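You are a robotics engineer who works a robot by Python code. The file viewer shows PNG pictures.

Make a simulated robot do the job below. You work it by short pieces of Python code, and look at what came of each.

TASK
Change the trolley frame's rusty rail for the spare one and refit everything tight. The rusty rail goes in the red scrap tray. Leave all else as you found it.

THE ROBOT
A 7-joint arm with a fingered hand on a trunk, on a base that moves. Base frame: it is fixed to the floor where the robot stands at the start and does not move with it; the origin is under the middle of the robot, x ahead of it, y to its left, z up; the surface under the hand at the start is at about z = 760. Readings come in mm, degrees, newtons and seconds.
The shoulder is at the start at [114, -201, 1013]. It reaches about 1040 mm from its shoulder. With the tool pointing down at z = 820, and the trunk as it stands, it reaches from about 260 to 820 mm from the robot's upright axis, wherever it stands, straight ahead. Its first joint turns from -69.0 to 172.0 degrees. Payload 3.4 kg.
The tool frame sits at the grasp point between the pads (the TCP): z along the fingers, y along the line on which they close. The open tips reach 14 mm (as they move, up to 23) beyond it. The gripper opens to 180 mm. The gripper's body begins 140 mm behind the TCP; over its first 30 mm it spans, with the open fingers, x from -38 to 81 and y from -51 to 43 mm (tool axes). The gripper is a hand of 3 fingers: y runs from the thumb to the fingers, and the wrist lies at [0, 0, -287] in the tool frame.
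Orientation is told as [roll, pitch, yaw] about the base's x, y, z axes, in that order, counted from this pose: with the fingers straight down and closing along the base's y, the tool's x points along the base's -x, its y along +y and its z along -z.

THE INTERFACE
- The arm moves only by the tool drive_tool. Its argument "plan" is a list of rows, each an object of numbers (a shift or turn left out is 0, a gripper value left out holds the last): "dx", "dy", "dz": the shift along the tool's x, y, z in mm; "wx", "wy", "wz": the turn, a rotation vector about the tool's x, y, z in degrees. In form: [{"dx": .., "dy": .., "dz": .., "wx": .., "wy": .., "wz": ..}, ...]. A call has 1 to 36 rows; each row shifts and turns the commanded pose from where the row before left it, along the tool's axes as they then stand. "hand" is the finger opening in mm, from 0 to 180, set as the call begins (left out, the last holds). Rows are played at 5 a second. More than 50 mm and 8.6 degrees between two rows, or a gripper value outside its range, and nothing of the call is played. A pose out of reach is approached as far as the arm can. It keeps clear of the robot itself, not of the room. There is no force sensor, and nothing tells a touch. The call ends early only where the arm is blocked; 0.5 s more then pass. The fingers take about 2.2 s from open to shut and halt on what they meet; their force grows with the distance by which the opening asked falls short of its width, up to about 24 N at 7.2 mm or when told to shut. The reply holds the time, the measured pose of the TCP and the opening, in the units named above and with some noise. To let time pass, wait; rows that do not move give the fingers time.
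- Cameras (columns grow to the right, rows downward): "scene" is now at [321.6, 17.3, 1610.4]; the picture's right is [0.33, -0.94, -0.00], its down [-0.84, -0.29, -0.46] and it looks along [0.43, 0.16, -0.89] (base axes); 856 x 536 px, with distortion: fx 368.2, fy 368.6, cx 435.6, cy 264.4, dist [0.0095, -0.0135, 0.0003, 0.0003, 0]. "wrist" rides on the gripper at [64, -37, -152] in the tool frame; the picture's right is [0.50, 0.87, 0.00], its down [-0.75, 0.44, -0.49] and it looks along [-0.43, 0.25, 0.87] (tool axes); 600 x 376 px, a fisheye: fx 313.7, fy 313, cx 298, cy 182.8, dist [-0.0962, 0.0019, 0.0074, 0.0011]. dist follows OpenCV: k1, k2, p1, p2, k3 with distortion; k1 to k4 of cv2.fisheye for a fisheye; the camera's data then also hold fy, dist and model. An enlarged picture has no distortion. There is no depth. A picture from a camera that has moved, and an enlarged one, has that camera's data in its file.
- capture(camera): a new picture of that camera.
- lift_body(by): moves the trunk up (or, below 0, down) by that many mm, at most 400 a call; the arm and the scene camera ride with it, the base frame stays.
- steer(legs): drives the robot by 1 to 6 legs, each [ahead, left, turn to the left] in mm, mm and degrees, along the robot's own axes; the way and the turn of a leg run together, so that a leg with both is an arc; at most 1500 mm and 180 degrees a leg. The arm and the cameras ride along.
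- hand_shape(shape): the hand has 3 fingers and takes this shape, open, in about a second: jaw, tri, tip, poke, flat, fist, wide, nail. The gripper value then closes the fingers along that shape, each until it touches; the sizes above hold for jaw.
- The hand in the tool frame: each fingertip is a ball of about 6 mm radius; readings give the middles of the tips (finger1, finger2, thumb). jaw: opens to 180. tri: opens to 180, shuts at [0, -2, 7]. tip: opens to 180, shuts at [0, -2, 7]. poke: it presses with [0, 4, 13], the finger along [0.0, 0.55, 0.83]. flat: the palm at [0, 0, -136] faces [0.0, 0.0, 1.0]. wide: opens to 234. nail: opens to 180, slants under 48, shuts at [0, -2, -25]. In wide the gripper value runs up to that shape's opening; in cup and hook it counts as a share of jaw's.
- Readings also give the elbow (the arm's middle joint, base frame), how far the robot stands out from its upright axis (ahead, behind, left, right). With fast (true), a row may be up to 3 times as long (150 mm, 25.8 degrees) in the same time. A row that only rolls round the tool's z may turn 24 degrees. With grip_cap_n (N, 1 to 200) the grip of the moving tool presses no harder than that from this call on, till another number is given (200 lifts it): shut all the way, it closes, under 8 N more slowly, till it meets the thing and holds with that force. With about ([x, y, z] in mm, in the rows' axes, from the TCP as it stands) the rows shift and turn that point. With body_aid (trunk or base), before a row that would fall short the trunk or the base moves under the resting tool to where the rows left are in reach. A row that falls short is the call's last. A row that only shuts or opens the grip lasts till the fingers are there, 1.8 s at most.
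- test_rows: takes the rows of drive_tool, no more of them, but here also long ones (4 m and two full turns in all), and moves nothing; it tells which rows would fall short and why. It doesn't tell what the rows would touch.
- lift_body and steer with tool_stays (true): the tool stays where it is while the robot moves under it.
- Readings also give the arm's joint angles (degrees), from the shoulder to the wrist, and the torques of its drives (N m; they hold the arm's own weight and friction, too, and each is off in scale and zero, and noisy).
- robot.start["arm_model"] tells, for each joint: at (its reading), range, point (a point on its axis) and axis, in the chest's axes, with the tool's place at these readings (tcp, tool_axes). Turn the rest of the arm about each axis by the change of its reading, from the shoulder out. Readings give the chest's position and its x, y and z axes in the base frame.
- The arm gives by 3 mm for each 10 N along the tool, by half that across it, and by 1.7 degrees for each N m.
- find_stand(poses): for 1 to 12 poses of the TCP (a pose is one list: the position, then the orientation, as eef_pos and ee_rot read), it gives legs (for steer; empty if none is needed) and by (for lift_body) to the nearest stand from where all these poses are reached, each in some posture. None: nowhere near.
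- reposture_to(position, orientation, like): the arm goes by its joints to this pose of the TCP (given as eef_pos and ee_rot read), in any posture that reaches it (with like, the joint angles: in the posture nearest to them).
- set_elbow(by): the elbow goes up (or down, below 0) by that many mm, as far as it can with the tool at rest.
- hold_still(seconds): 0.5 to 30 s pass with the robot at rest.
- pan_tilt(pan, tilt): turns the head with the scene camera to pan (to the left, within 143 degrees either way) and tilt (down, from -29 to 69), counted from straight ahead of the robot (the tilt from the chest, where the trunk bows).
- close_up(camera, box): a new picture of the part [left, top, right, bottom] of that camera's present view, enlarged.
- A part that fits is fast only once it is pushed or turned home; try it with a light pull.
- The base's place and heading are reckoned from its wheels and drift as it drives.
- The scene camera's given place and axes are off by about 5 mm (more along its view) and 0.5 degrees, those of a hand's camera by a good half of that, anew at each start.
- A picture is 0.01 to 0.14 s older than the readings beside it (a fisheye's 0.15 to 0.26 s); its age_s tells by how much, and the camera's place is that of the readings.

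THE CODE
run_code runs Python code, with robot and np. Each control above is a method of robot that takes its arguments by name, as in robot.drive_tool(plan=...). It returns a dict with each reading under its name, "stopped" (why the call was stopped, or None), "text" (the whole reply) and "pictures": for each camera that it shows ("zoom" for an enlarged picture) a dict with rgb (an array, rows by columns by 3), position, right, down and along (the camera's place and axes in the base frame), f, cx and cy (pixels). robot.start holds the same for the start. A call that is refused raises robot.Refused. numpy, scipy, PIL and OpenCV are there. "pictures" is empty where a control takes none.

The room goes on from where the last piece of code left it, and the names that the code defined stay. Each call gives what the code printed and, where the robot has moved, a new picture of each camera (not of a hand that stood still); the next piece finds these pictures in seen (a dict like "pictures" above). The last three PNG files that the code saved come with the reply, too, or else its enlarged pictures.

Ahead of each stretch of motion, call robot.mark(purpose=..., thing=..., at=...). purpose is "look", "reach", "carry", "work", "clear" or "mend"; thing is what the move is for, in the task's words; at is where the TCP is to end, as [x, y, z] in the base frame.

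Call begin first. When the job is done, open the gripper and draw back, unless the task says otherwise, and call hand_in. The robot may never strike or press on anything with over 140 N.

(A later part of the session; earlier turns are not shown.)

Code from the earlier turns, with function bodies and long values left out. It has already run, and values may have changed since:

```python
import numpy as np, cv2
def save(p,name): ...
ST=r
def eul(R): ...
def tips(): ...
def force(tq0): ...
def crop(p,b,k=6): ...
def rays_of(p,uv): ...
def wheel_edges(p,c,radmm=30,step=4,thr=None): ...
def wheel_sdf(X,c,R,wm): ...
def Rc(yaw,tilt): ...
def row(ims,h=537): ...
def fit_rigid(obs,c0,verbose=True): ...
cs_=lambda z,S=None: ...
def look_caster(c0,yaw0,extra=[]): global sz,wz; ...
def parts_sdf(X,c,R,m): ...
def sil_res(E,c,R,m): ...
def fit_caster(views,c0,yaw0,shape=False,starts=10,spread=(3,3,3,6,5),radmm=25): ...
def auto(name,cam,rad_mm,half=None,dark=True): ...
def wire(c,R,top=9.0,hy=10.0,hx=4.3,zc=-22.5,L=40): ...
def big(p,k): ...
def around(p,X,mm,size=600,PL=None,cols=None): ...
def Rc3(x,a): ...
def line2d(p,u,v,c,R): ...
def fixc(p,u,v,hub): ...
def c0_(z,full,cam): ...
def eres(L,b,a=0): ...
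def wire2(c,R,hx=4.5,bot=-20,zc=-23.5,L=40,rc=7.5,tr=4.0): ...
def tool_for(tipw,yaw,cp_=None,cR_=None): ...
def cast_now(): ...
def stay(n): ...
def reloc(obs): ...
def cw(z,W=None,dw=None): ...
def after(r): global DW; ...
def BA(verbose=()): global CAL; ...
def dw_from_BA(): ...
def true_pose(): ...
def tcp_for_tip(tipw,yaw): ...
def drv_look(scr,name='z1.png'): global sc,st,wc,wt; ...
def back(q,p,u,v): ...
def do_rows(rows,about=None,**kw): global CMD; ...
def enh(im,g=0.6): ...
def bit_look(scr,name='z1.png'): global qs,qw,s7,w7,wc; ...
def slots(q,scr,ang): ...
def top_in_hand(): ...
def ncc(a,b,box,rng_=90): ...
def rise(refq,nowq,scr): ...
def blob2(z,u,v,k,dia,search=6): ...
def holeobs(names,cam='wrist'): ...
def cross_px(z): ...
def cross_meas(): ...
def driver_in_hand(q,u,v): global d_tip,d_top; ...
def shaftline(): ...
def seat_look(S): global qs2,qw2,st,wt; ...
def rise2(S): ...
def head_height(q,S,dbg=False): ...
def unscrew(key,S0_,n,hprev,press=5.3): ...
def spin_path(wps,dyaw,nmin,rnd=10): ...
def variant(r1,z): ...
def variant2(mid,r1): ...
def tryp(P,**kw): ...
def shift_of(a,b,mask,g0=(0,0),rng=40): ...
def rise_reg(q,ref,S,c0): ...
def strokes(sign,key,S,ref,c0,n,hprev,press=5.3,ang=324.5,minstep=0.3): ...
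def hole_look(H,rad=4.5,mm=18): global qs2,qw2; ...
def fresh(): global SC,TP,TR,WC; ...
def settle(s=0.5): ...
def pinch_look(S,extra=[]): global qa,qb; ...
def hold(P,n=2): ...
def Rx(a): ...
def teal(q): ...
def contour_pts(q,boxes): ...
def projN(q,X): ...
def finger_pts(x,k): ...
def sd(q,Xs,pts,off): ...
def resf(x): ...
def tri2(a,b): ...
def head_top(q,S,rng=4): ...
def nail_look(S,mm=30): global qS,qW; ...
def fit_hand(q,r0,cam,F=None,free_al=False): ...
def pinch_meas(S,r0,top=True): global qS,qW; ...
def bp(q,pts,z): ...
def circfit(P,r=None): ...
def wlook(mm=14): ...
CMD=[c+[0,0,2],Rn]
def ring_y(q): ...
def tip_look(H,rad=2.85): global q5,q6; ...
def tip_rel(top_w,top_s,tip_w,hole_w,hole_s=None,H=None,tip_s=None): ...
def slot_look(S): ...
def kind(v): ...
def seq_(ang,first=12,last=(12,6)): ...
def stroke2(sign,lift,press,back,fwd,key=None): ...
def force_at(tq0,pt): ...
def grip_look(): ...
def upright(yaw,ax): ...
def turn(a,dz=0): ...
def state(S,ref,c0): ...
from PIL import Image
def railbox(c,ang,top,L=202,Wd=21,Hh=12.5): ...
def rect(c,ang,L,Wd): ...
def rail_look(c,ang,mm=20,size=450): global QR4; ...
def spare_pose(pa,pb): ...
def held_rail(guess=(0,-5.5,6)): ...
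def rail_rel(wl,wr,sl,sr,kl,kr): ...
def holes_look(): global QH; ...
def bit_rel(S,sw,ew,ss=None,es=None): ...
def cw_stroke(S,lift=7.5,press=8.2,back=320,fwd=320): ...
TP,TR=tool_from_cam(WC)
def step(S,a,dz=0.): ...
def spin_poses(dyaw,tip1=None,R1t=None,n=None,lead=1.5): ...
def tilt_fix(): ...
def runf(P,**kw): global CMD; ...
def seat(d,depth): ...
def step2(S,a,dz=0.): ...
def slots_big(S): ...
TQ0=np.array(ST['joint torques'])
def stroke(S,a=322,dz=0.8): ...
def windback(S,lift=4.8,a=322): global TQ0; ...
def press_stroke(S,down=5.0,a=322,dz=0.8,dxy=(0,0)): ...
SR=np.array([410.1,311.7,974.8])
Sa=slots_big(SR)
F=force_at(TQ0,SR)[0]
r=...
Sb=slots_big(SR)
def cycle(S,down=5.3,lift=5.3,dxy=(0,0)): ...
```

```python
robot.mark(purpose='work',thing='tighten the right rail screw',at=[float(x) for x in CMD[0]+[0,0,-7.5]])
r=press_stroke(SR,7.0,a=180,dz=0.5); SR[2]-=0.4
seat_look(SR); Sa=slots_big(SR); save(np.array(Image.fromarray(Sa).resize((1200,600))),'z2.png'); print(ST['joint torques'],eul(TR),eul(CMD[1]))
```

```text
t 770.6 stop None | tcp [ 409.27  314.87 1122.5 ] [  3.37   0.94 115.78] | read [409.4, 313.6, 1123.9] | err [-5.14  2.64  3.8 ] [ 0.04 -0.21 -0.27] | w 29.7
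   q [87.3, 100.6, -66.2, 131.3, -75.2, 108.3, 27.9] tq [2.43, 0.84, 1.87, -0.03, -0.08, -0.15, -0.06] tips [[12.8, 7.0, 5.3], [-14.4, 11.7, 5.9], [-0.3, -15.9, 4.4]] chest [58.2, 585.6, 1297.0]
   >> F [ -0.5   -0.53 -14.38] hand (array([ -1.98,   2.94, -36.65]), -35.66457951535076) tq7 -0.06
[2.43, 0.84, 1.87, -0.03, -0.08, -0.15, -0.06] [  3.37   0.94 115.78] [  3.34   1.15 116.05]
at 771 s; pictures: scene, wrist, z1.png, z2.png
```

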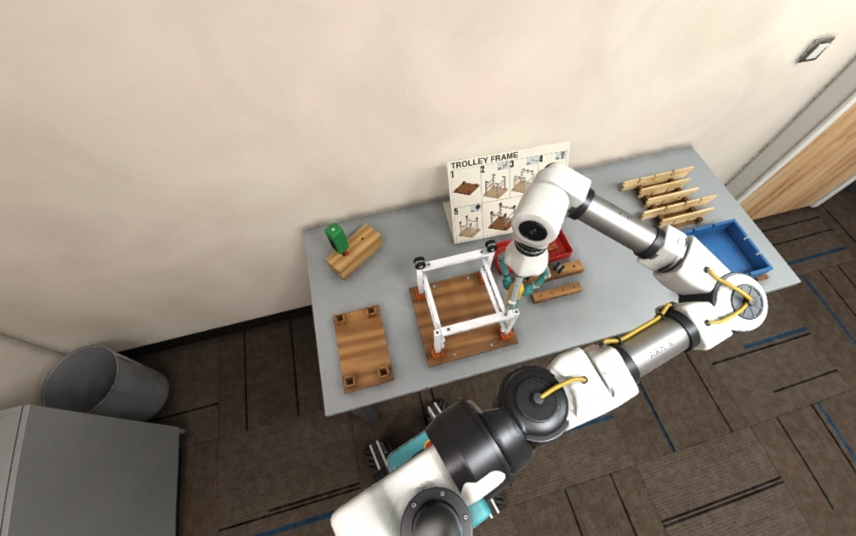

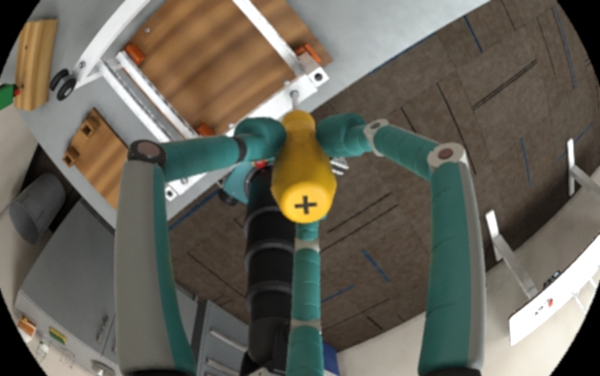

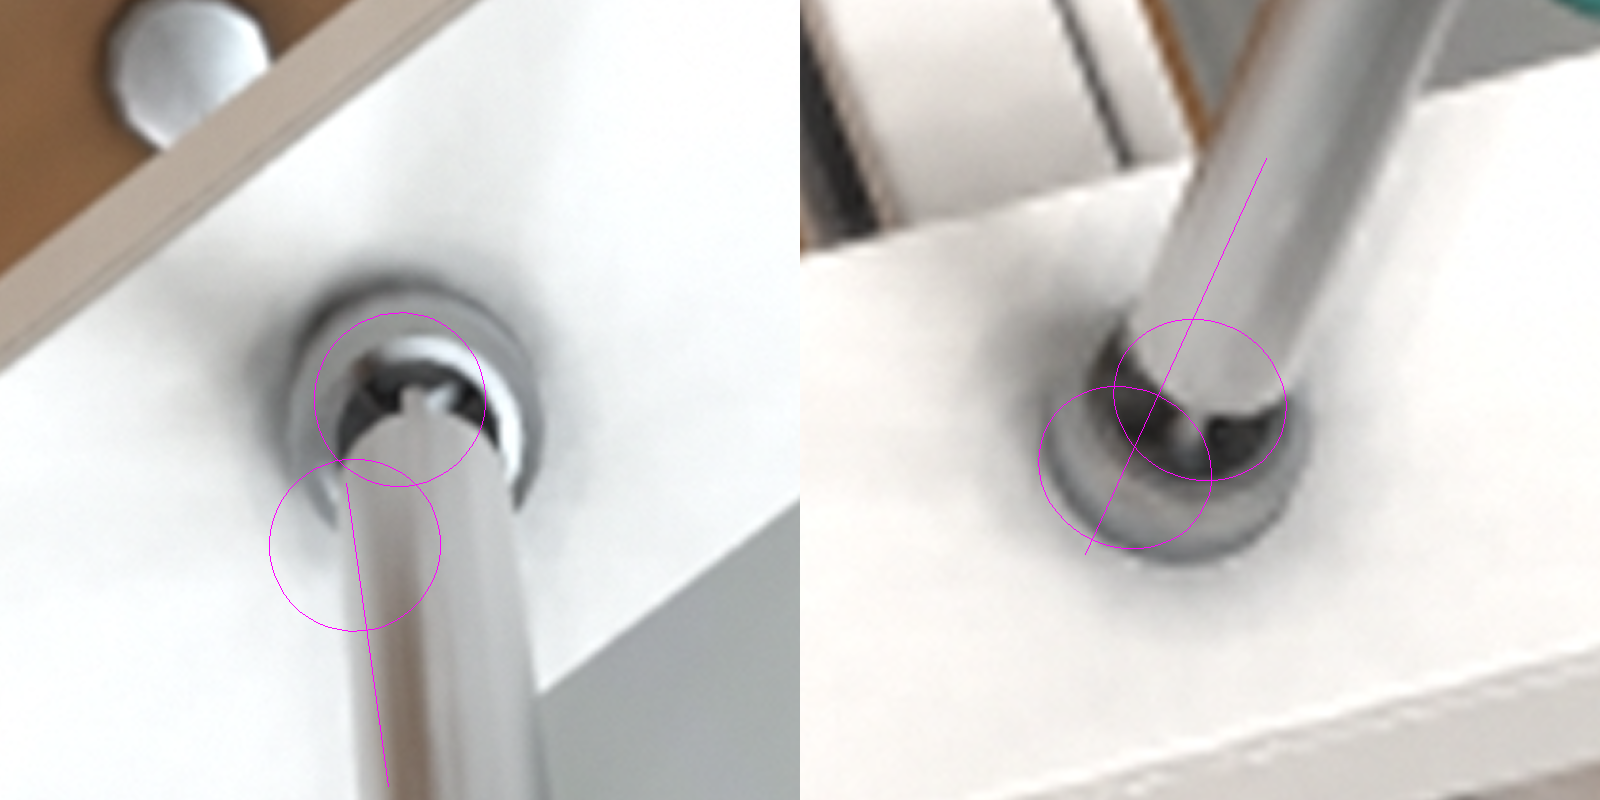

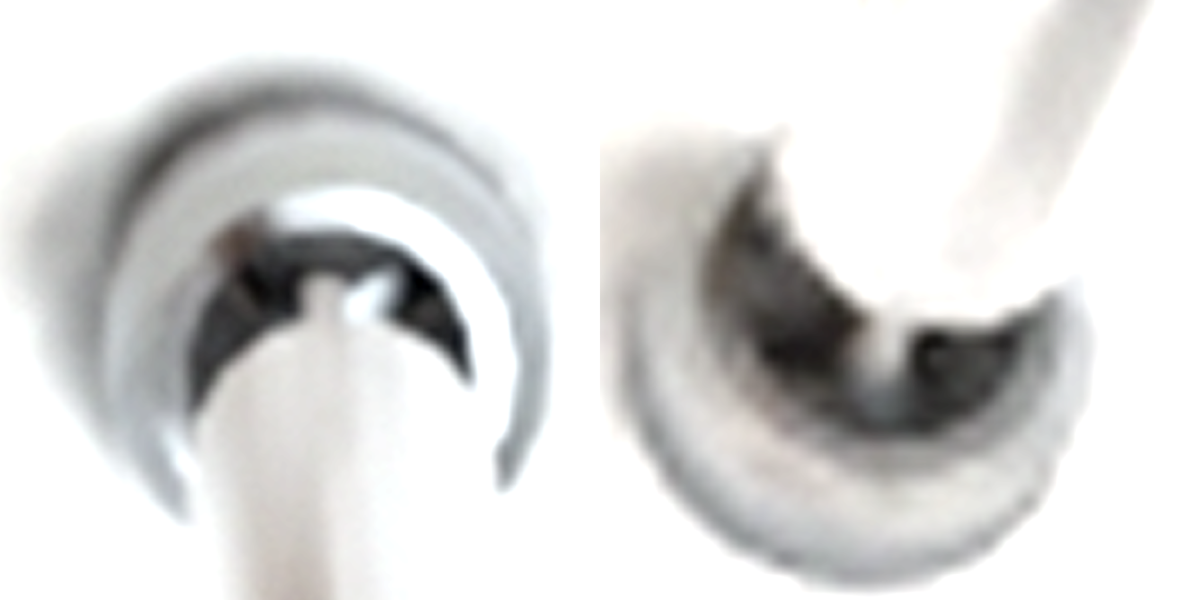

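```python
robot.mark(purpose='work',thing='tighten the right rail screw',at=[float(x) for x in CMD[0]])
step2(SR,45,0.1); Sb=slots_big(SR)
save(np.vstack([np.array(Image.fromarray(x).resize((1400,700))) for x in (Sa,Sb)]),'z2.png')
```

```text
t 772.1 stop None | tcp [ 408.53  313.2  1122.45] [ 3.08  1.06 71.16] | read [408.2, 311.6, 1124.0] | err [-5.25  2.01  3.84] [-0.26 -0.1   0.1 ] | w 29.3
   q [83.2, 103.2, -63.5, 130.4, -73.6, 105.5, 69.5] tq [1.3, 2.7, 2.51, 0.45, -0.17, -0.38, -0.04] tips [[14.1, 6.7, 5.4], [-14.4, 11.7, 5.9], [-0.3, -15.9, 4.4]] chest [58.0, 585.3, 1297.0]
   >> F [ -0.11   0.09 -13.85] hand (array([ -1.66,   3.82, -36.63]), -36.15604122738536) tq7 -0.04 yaw err 0.1
at 772 s; pictures: scene, wrist, z2.png
```

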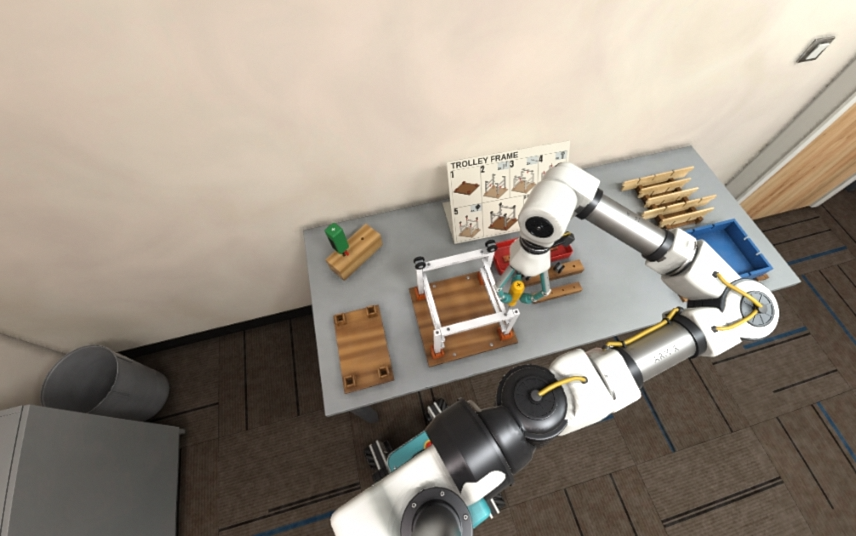

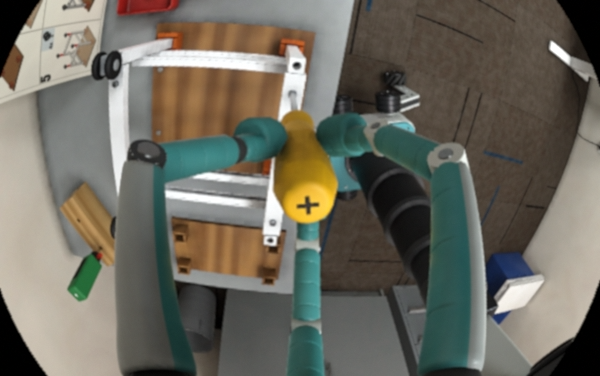

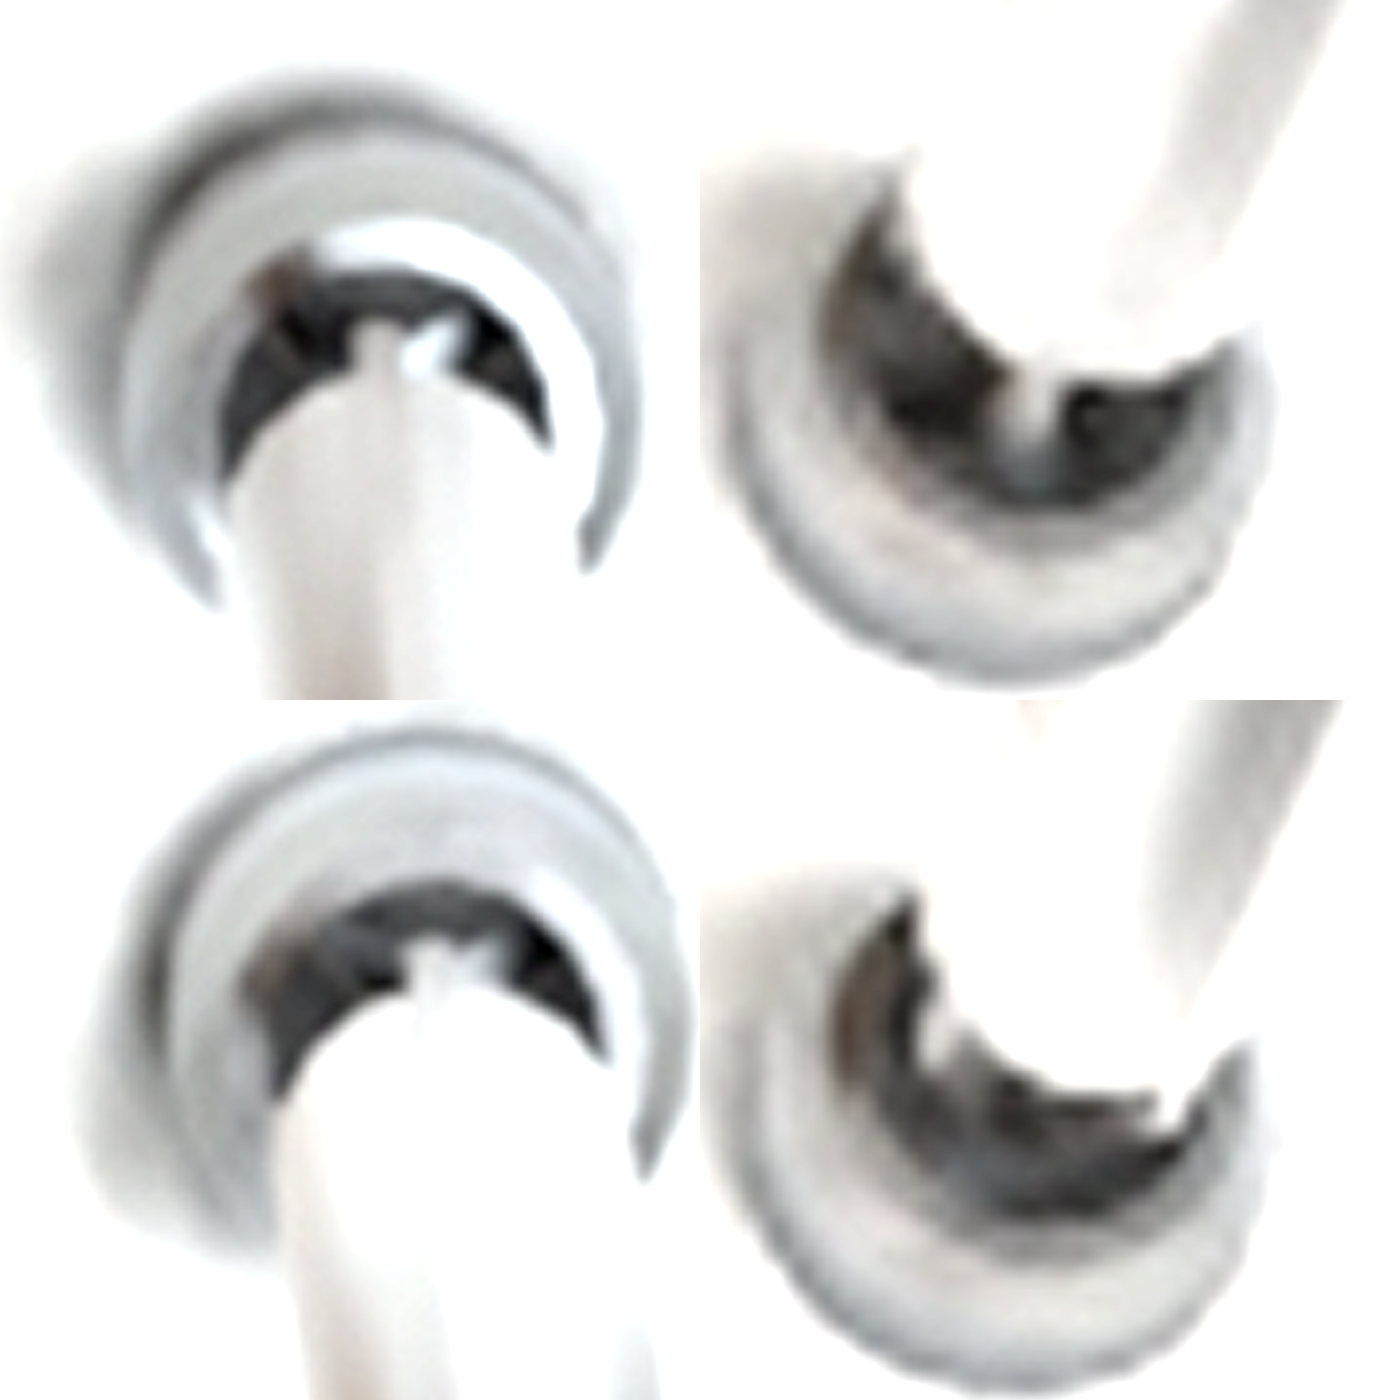

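```python
Sa=Sb
step2(SR,45,0.3); Sb=slots_big(SR)
save(np.vstack([np.array(Image.fromarray(x).resize((1400,700))) for x in (Sa,Sb)]),'z2.png')
```

```text
t 773.9 stop None | tcp [ 407.26  314.   1122.06] [ 3.31  0.93 25.8 ] | read [405.3, 312.2, 1123.4] | err [-5.35  3.1   3.76] [-0.03 -0.22 -0.25] | w 29.3
   q [81.6, 106.6, -62.6, 130.9, -72.3, 101.9, 112.1] tq [1.1, 2.28, 2.34, 0.34, -0.44, -0.18, -0.02] tips [[14.1, 6.7, 5.4], [-12.8, 12.1, 5.7], [-0.3, -15.9, 4.4]] chest [57.9, 585.2, 1296.5]
   >> F [  0.2   -0.23 -14.29] hand (array([ -0.61,   4.66, -36.65]), -37.16496298166023) tq7 -0.02 yaw err -0.25
at 774 s; pictures: scene, wrist, z2.png
```

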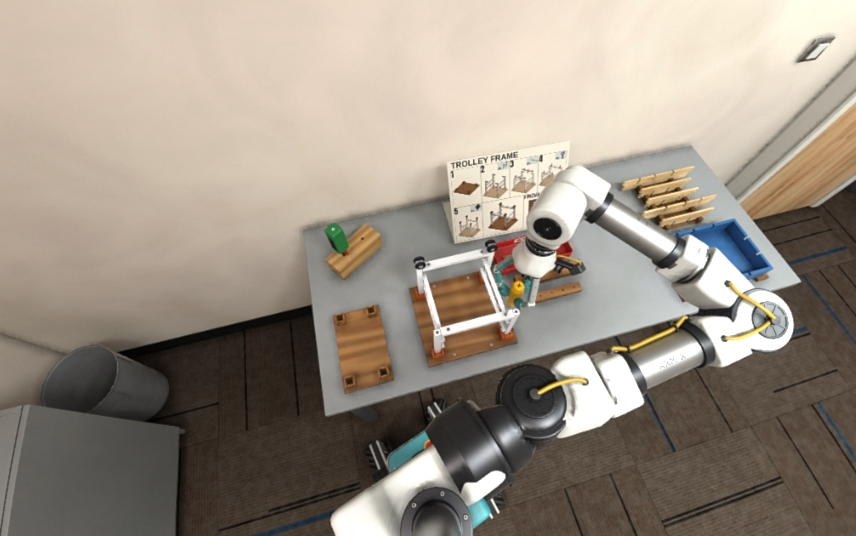

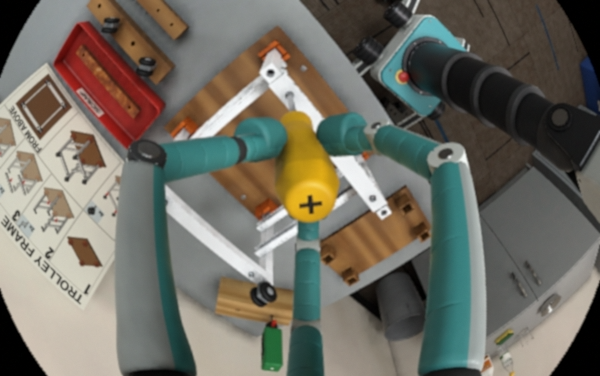

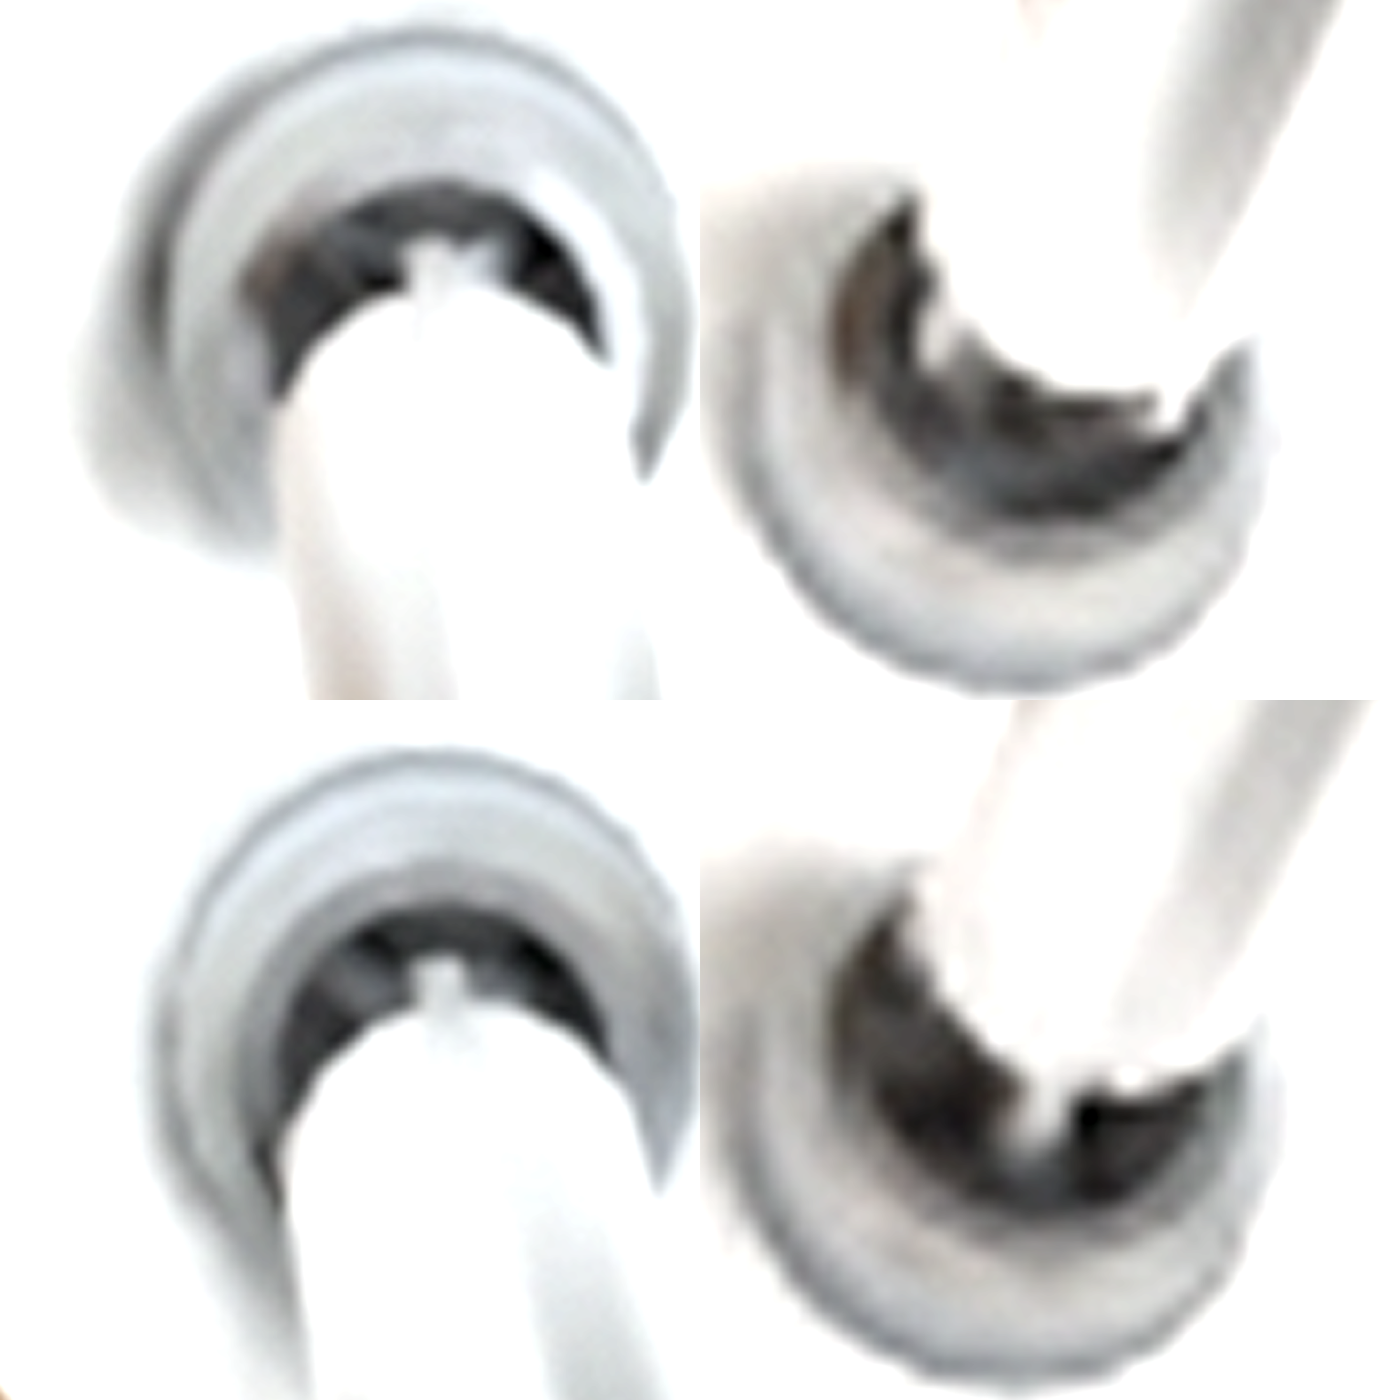

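```python
Sa=Sb
step2(SR,50,1.2); Sb=slots_big(SR)
save(np.vstack([np.array(Image.fromarray(x).resize((1400,700))) for x in (Sa,Sb)]),'z2.png')
```

```text
t 775.3 stop None | tcp [ 405.89  313.64 1122.14] [  3.58   1.07 -23.72] | read [405.7, 312.3, 1122.7] | err [-5.6   2.    5.04] [ 0.25 -0.09  0.23] | w 29.3
   q [78.3, 110.3, -59.8, 132.7, -72.2, 97.5, 159.9] tq [-0.84, 4.0, 2.41, 0.21, -0.38, -0.15, -0.06] tips [[14.1, 6.7, 5.4], [-12.4, 13.2, 6.4], [-0.3, -15.9, 4.4]] chest [58.1, 584.1, 1297.2]
   >> F [  0.49  -0.11 -14.29] hand (array([  0.87,   3.91, -37.75]), -37.78286462370958) tq7 -0.06 yaw err 0.23
at 775 s; pictures: scene, wrist, z2.png
```

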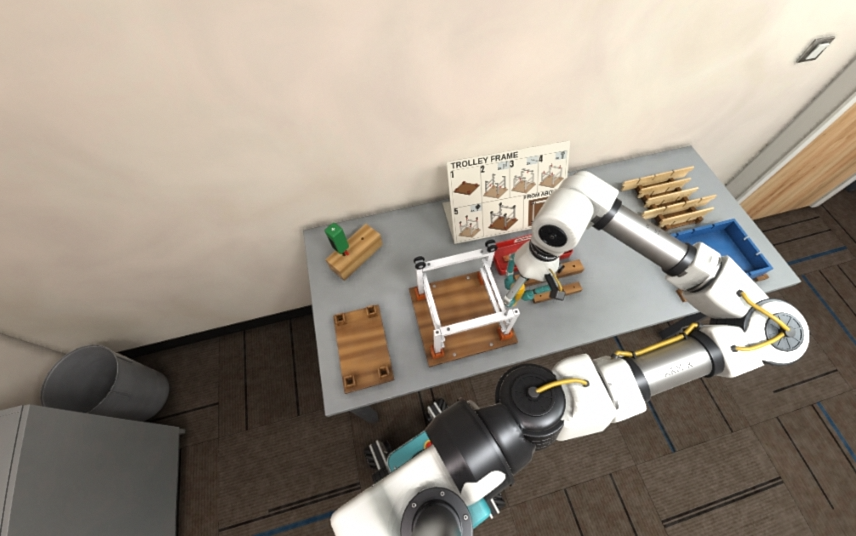

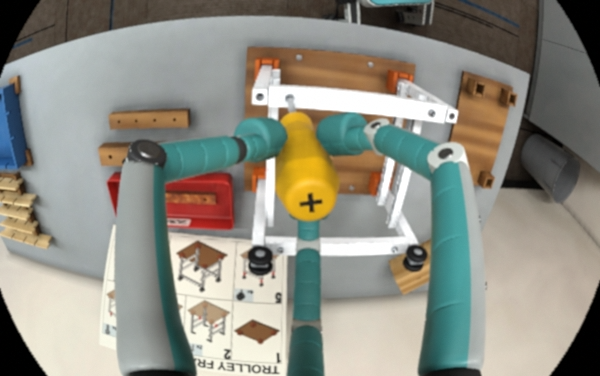

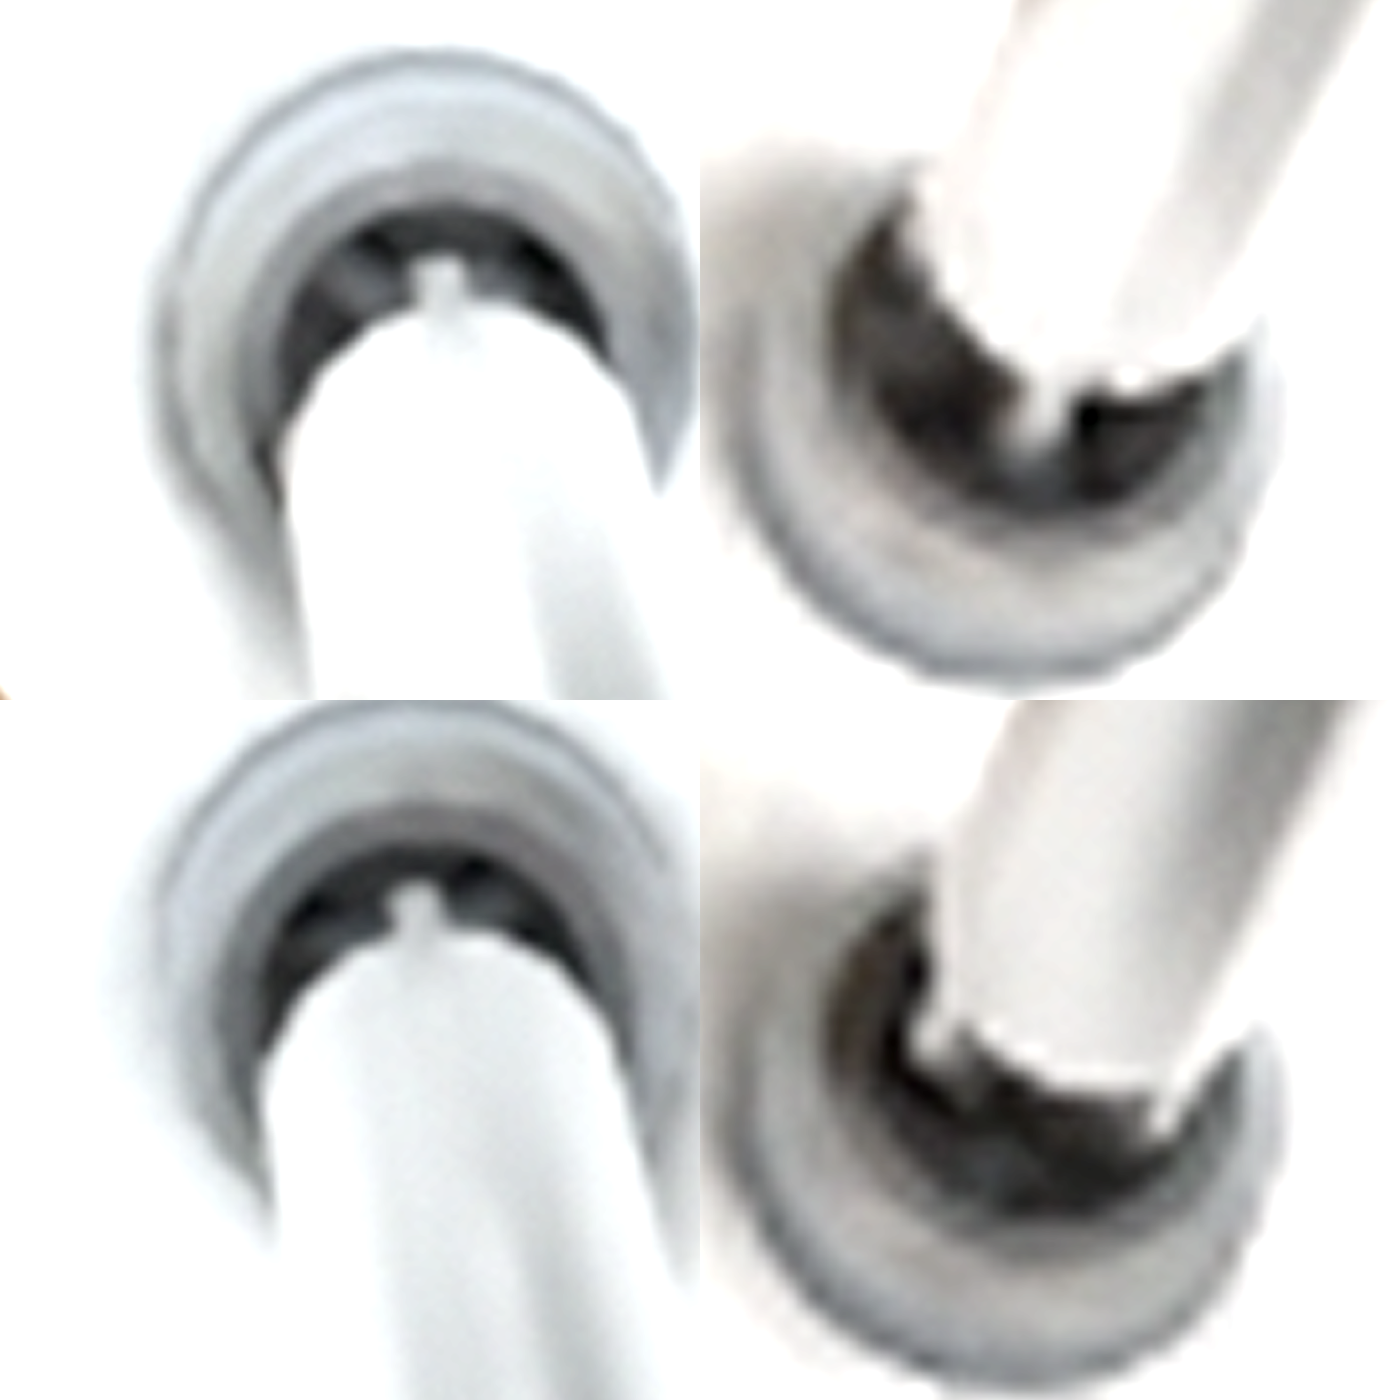

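```python
robot.mark(purpose='work',thing='wind the screwdriver back on the right rail screw',at=[float(x) for x in CMD[0]+[0,0,7.4]])
r=windback(SR,7.4,a=180)
Sa=slots_big(SR); save(np.array(Image.fromarray(Sa).resize((1400,700))),'z2.png'); print(top_in_hand(),SR)
```

```text
t 778.5 stop None | tcp [ 408.41  314.99 1123.61] [  3.34   0.92 155.97] | read [407.9, 313.7, 1123.2] | err [-5.79  1.71 -0.9 ] [ 0.01 -0.24 -0.08] | w 29.5
   q [88.1, 100.4, -65.3, 133.4, -76.0, 108.8, -10.3] tq [5.24, 1.68, 5.35, -1.08, 0.67, -0.2, -0.09] tips [[14.1, 6.7, 5.4], [-12.4, 13.2, 6.4], [-0.3, -15.9, 4.4]] chest [60.7, 583.0, 1296.6]
   >> F [ 0.06 -0.12 -1.35]
(array([ -1.38,   3.44, -36.15]), -37.19693504720954) [410.1  311.7  972.39]
at 778 s; pictures: scene, wrist, z1.png, z2.png
```

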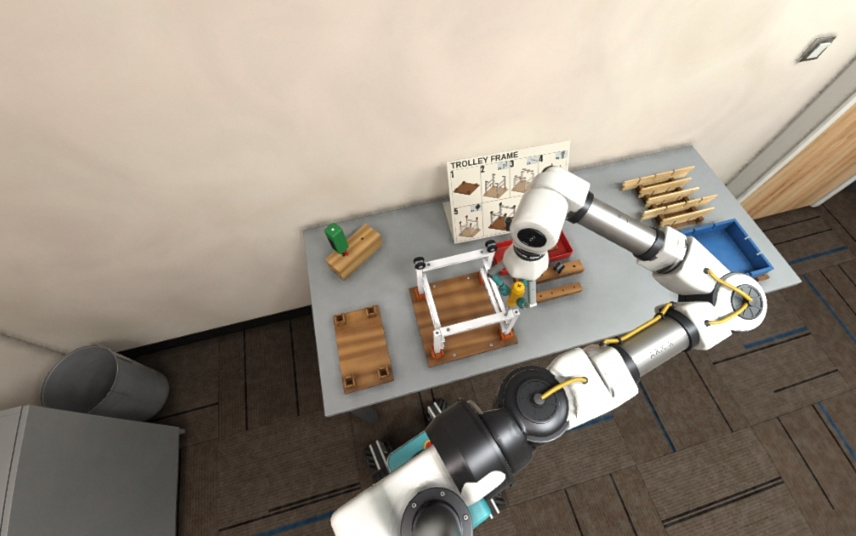

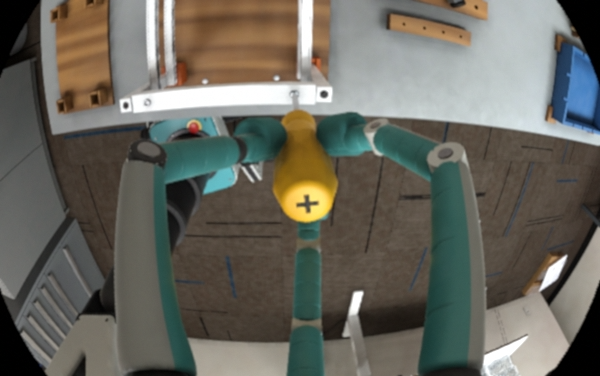

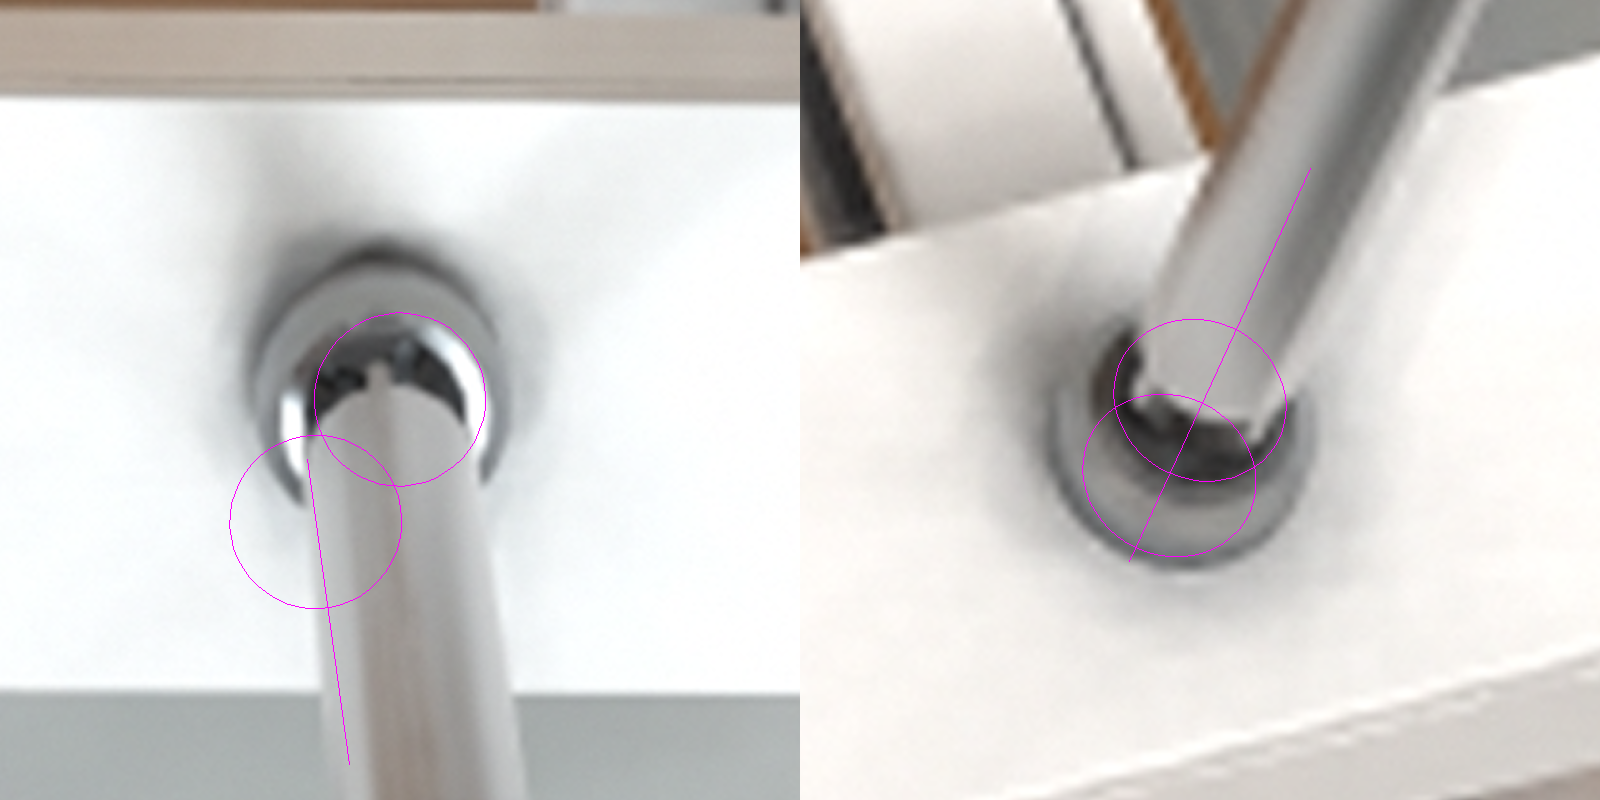

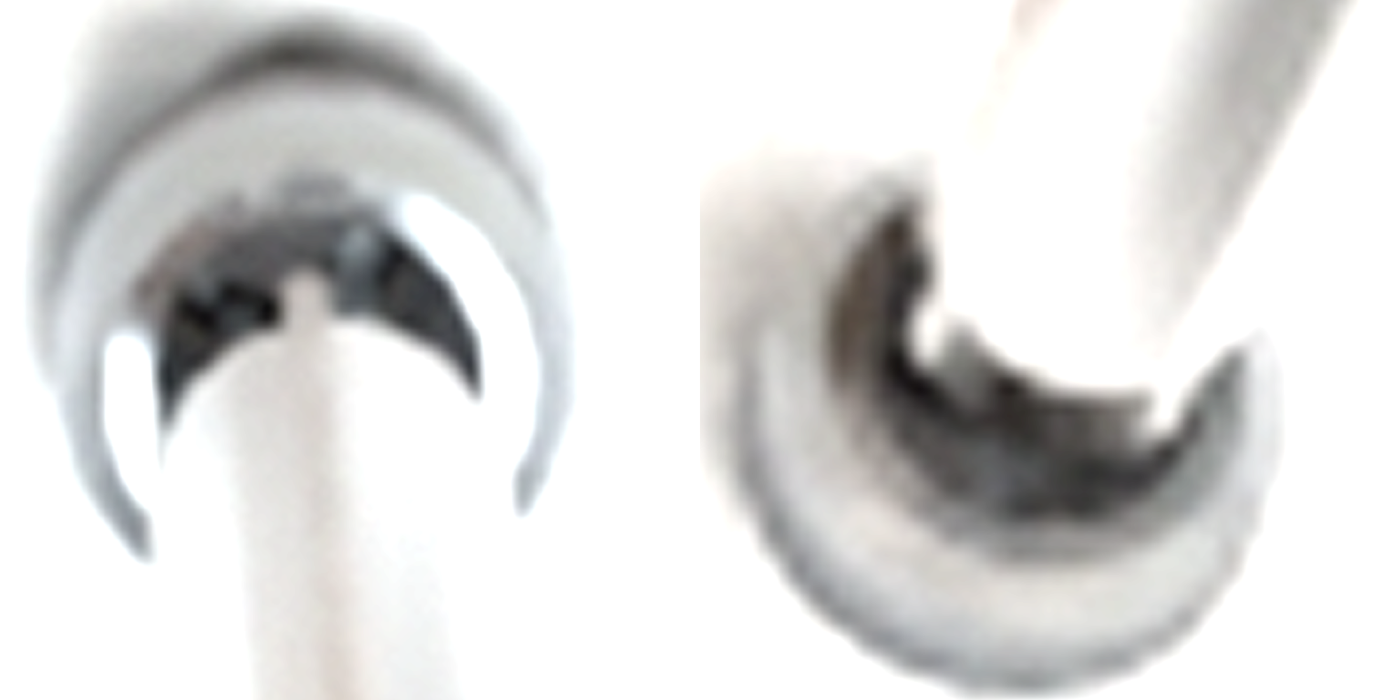

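```python
robot.mark(purpose='work',thing='tighten the right rail screw',at=[float(x) for x in CMD[0]+[2,-1,-7]])
r=press_stroke(SR,7.0,a=60,dz=0.2,dxy=(1.8,-1.0))
Sb=slots_big(SR); save(np.vstack([np.array(Image.fromarray(x).resize((1400,700))) for x in (Sa,Sb)]),'z2.png')
```

```text
t 781.1 stop None | tcp [ 408.29  313.12 1122.19] [ 3.27  1.16 96.04] | read [408.9, 312.3, 1121.7] | err [-7.75  2.41  4.88] [-0.07  0.01 -0.01] | w 29.7
   q [83.9, 101.8, -63.4, 130.7, -74.3, 107.2, 46.2] tq [1.36, 2.33, 2.0, 0.61, -0.56, -0.51, -0.09] tips [[14.1, 6.7, 5.4], [-12.4, 13.2, 6.4], [0.0, -14.9, 3.6]] chest [57.2, 584.3, 1295.9]
   >> F [  0.43  -0.25 -16.59] hand (array([ -0.78,   5.05, -37.11]), -39.33426255218296) tq7 -0.09
at 781 s; pictures: scene, wrist, z2.png
```

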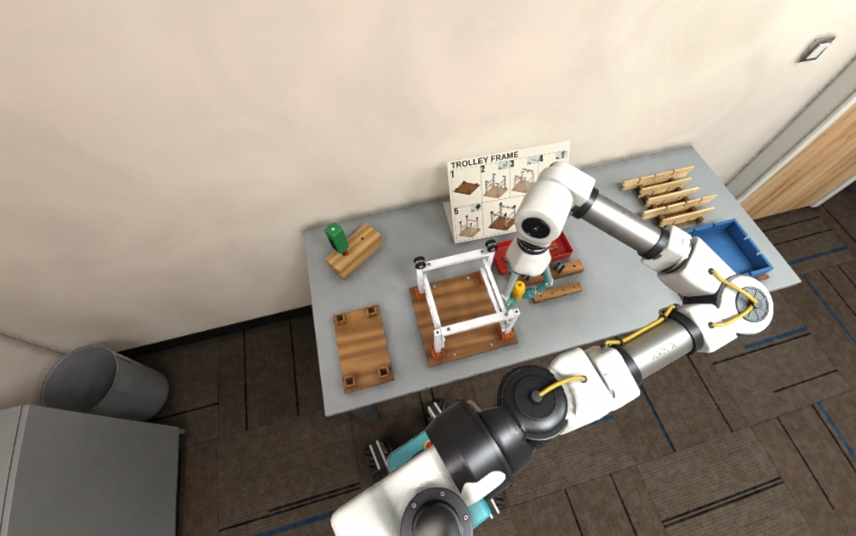

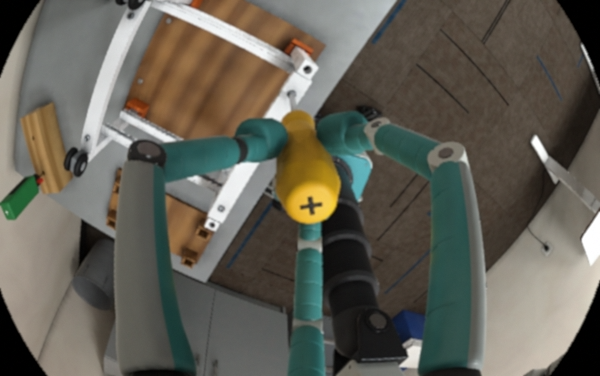

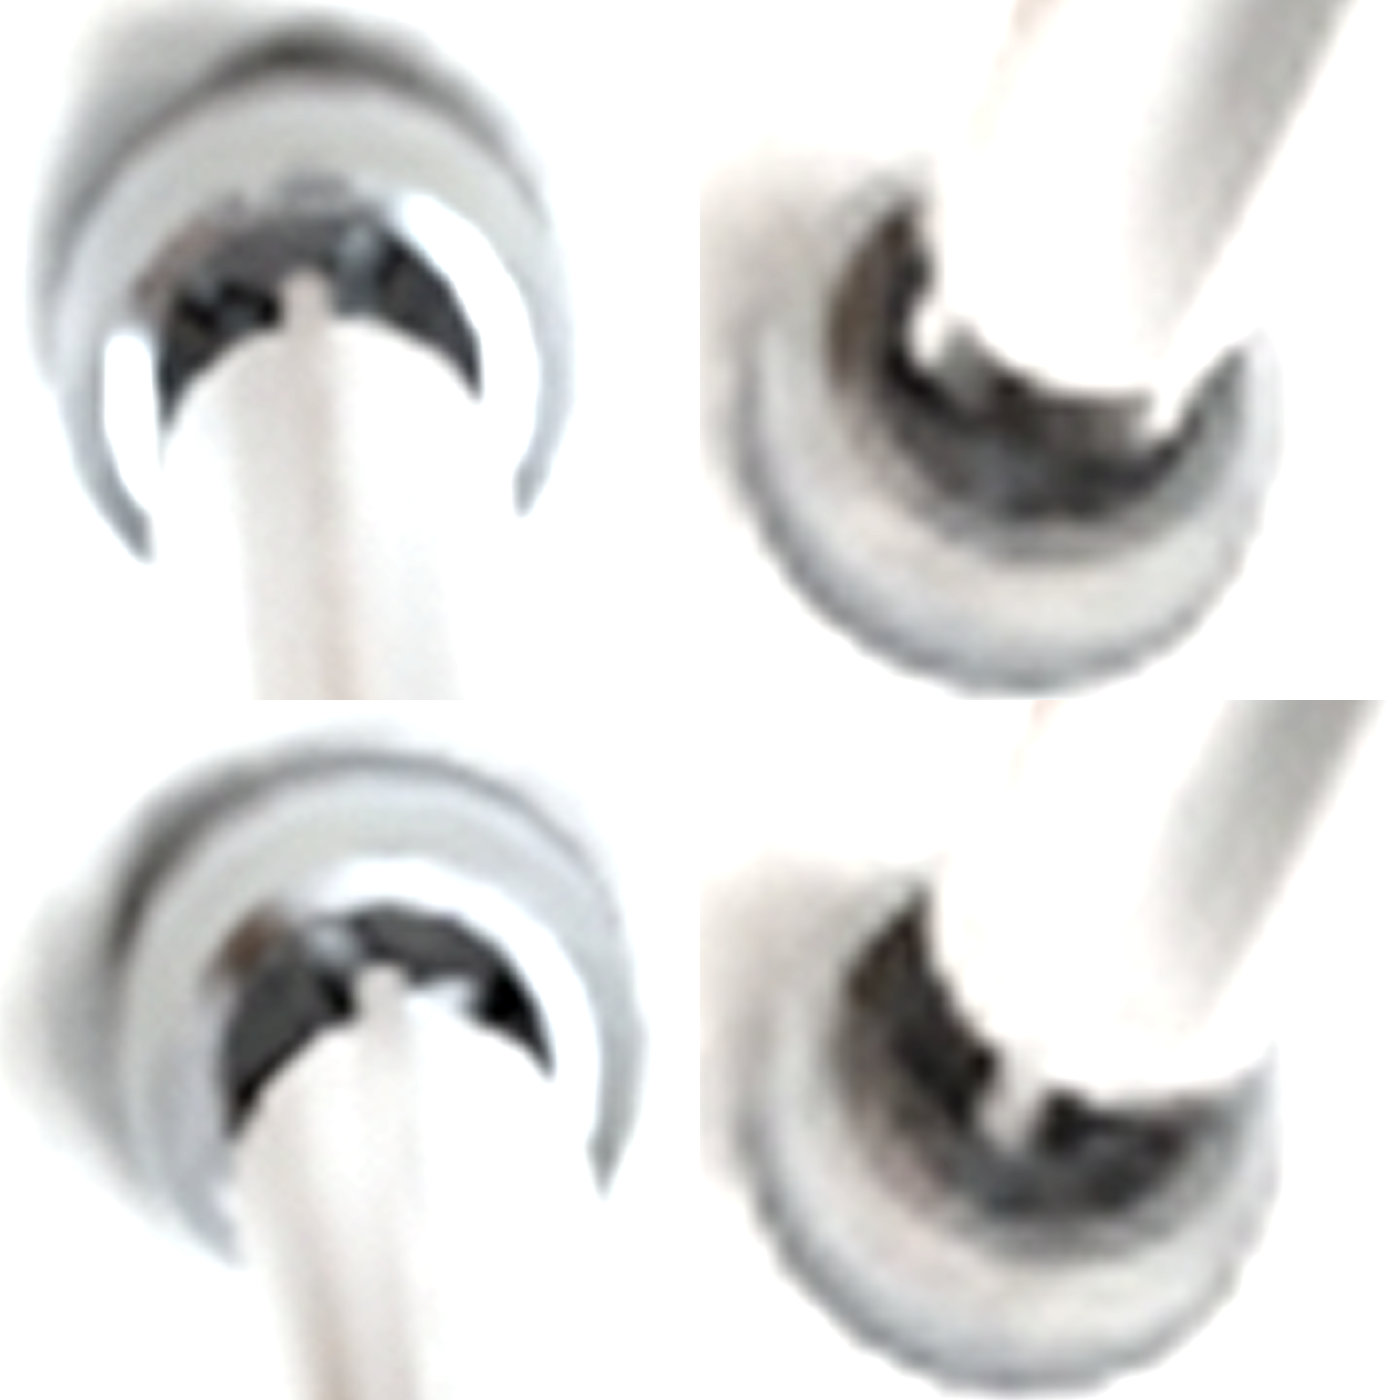

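```python
Sa=Sb
step2(SR,45,0.8); Sb=slots_big(SR)
save(np.vstack([np.array(Image.fromarray(x).resize((1400,700))) for x in (Sa,Sb)]),'z2.png')
```

```text
t 782.6 stop None | tcp [ 410.05  310.47 1122.56] [ 3.14  0.9  51.3 ] | read [406.8, 310.6, 1121.8] | err [-5.04  0.53  6.06] [-0.2  -0.25  0.25] | w 29.7
   q [84.5, 104.7, -65.4, 130.2, -73.6, 104.2, 87.6] tq [-0.23, 2.06, 1.37, 0.45, -0.75, -0.45, -0.07] tips [[14.5, 6.8, 5.3], [-12.1, 13.6, 5.0], [0.0, -14.9, 3.6]] chest [56.9, 583.5, 1299.3]
   >> F [  0.32   0.17 -18.8 ] hand (array([  0.29,   4.4 , -37.86]), -39.22936118927489) tq7 -0.07 yaw err 0.25
at 783 s; pictures: scene, wrist, z2.png
```

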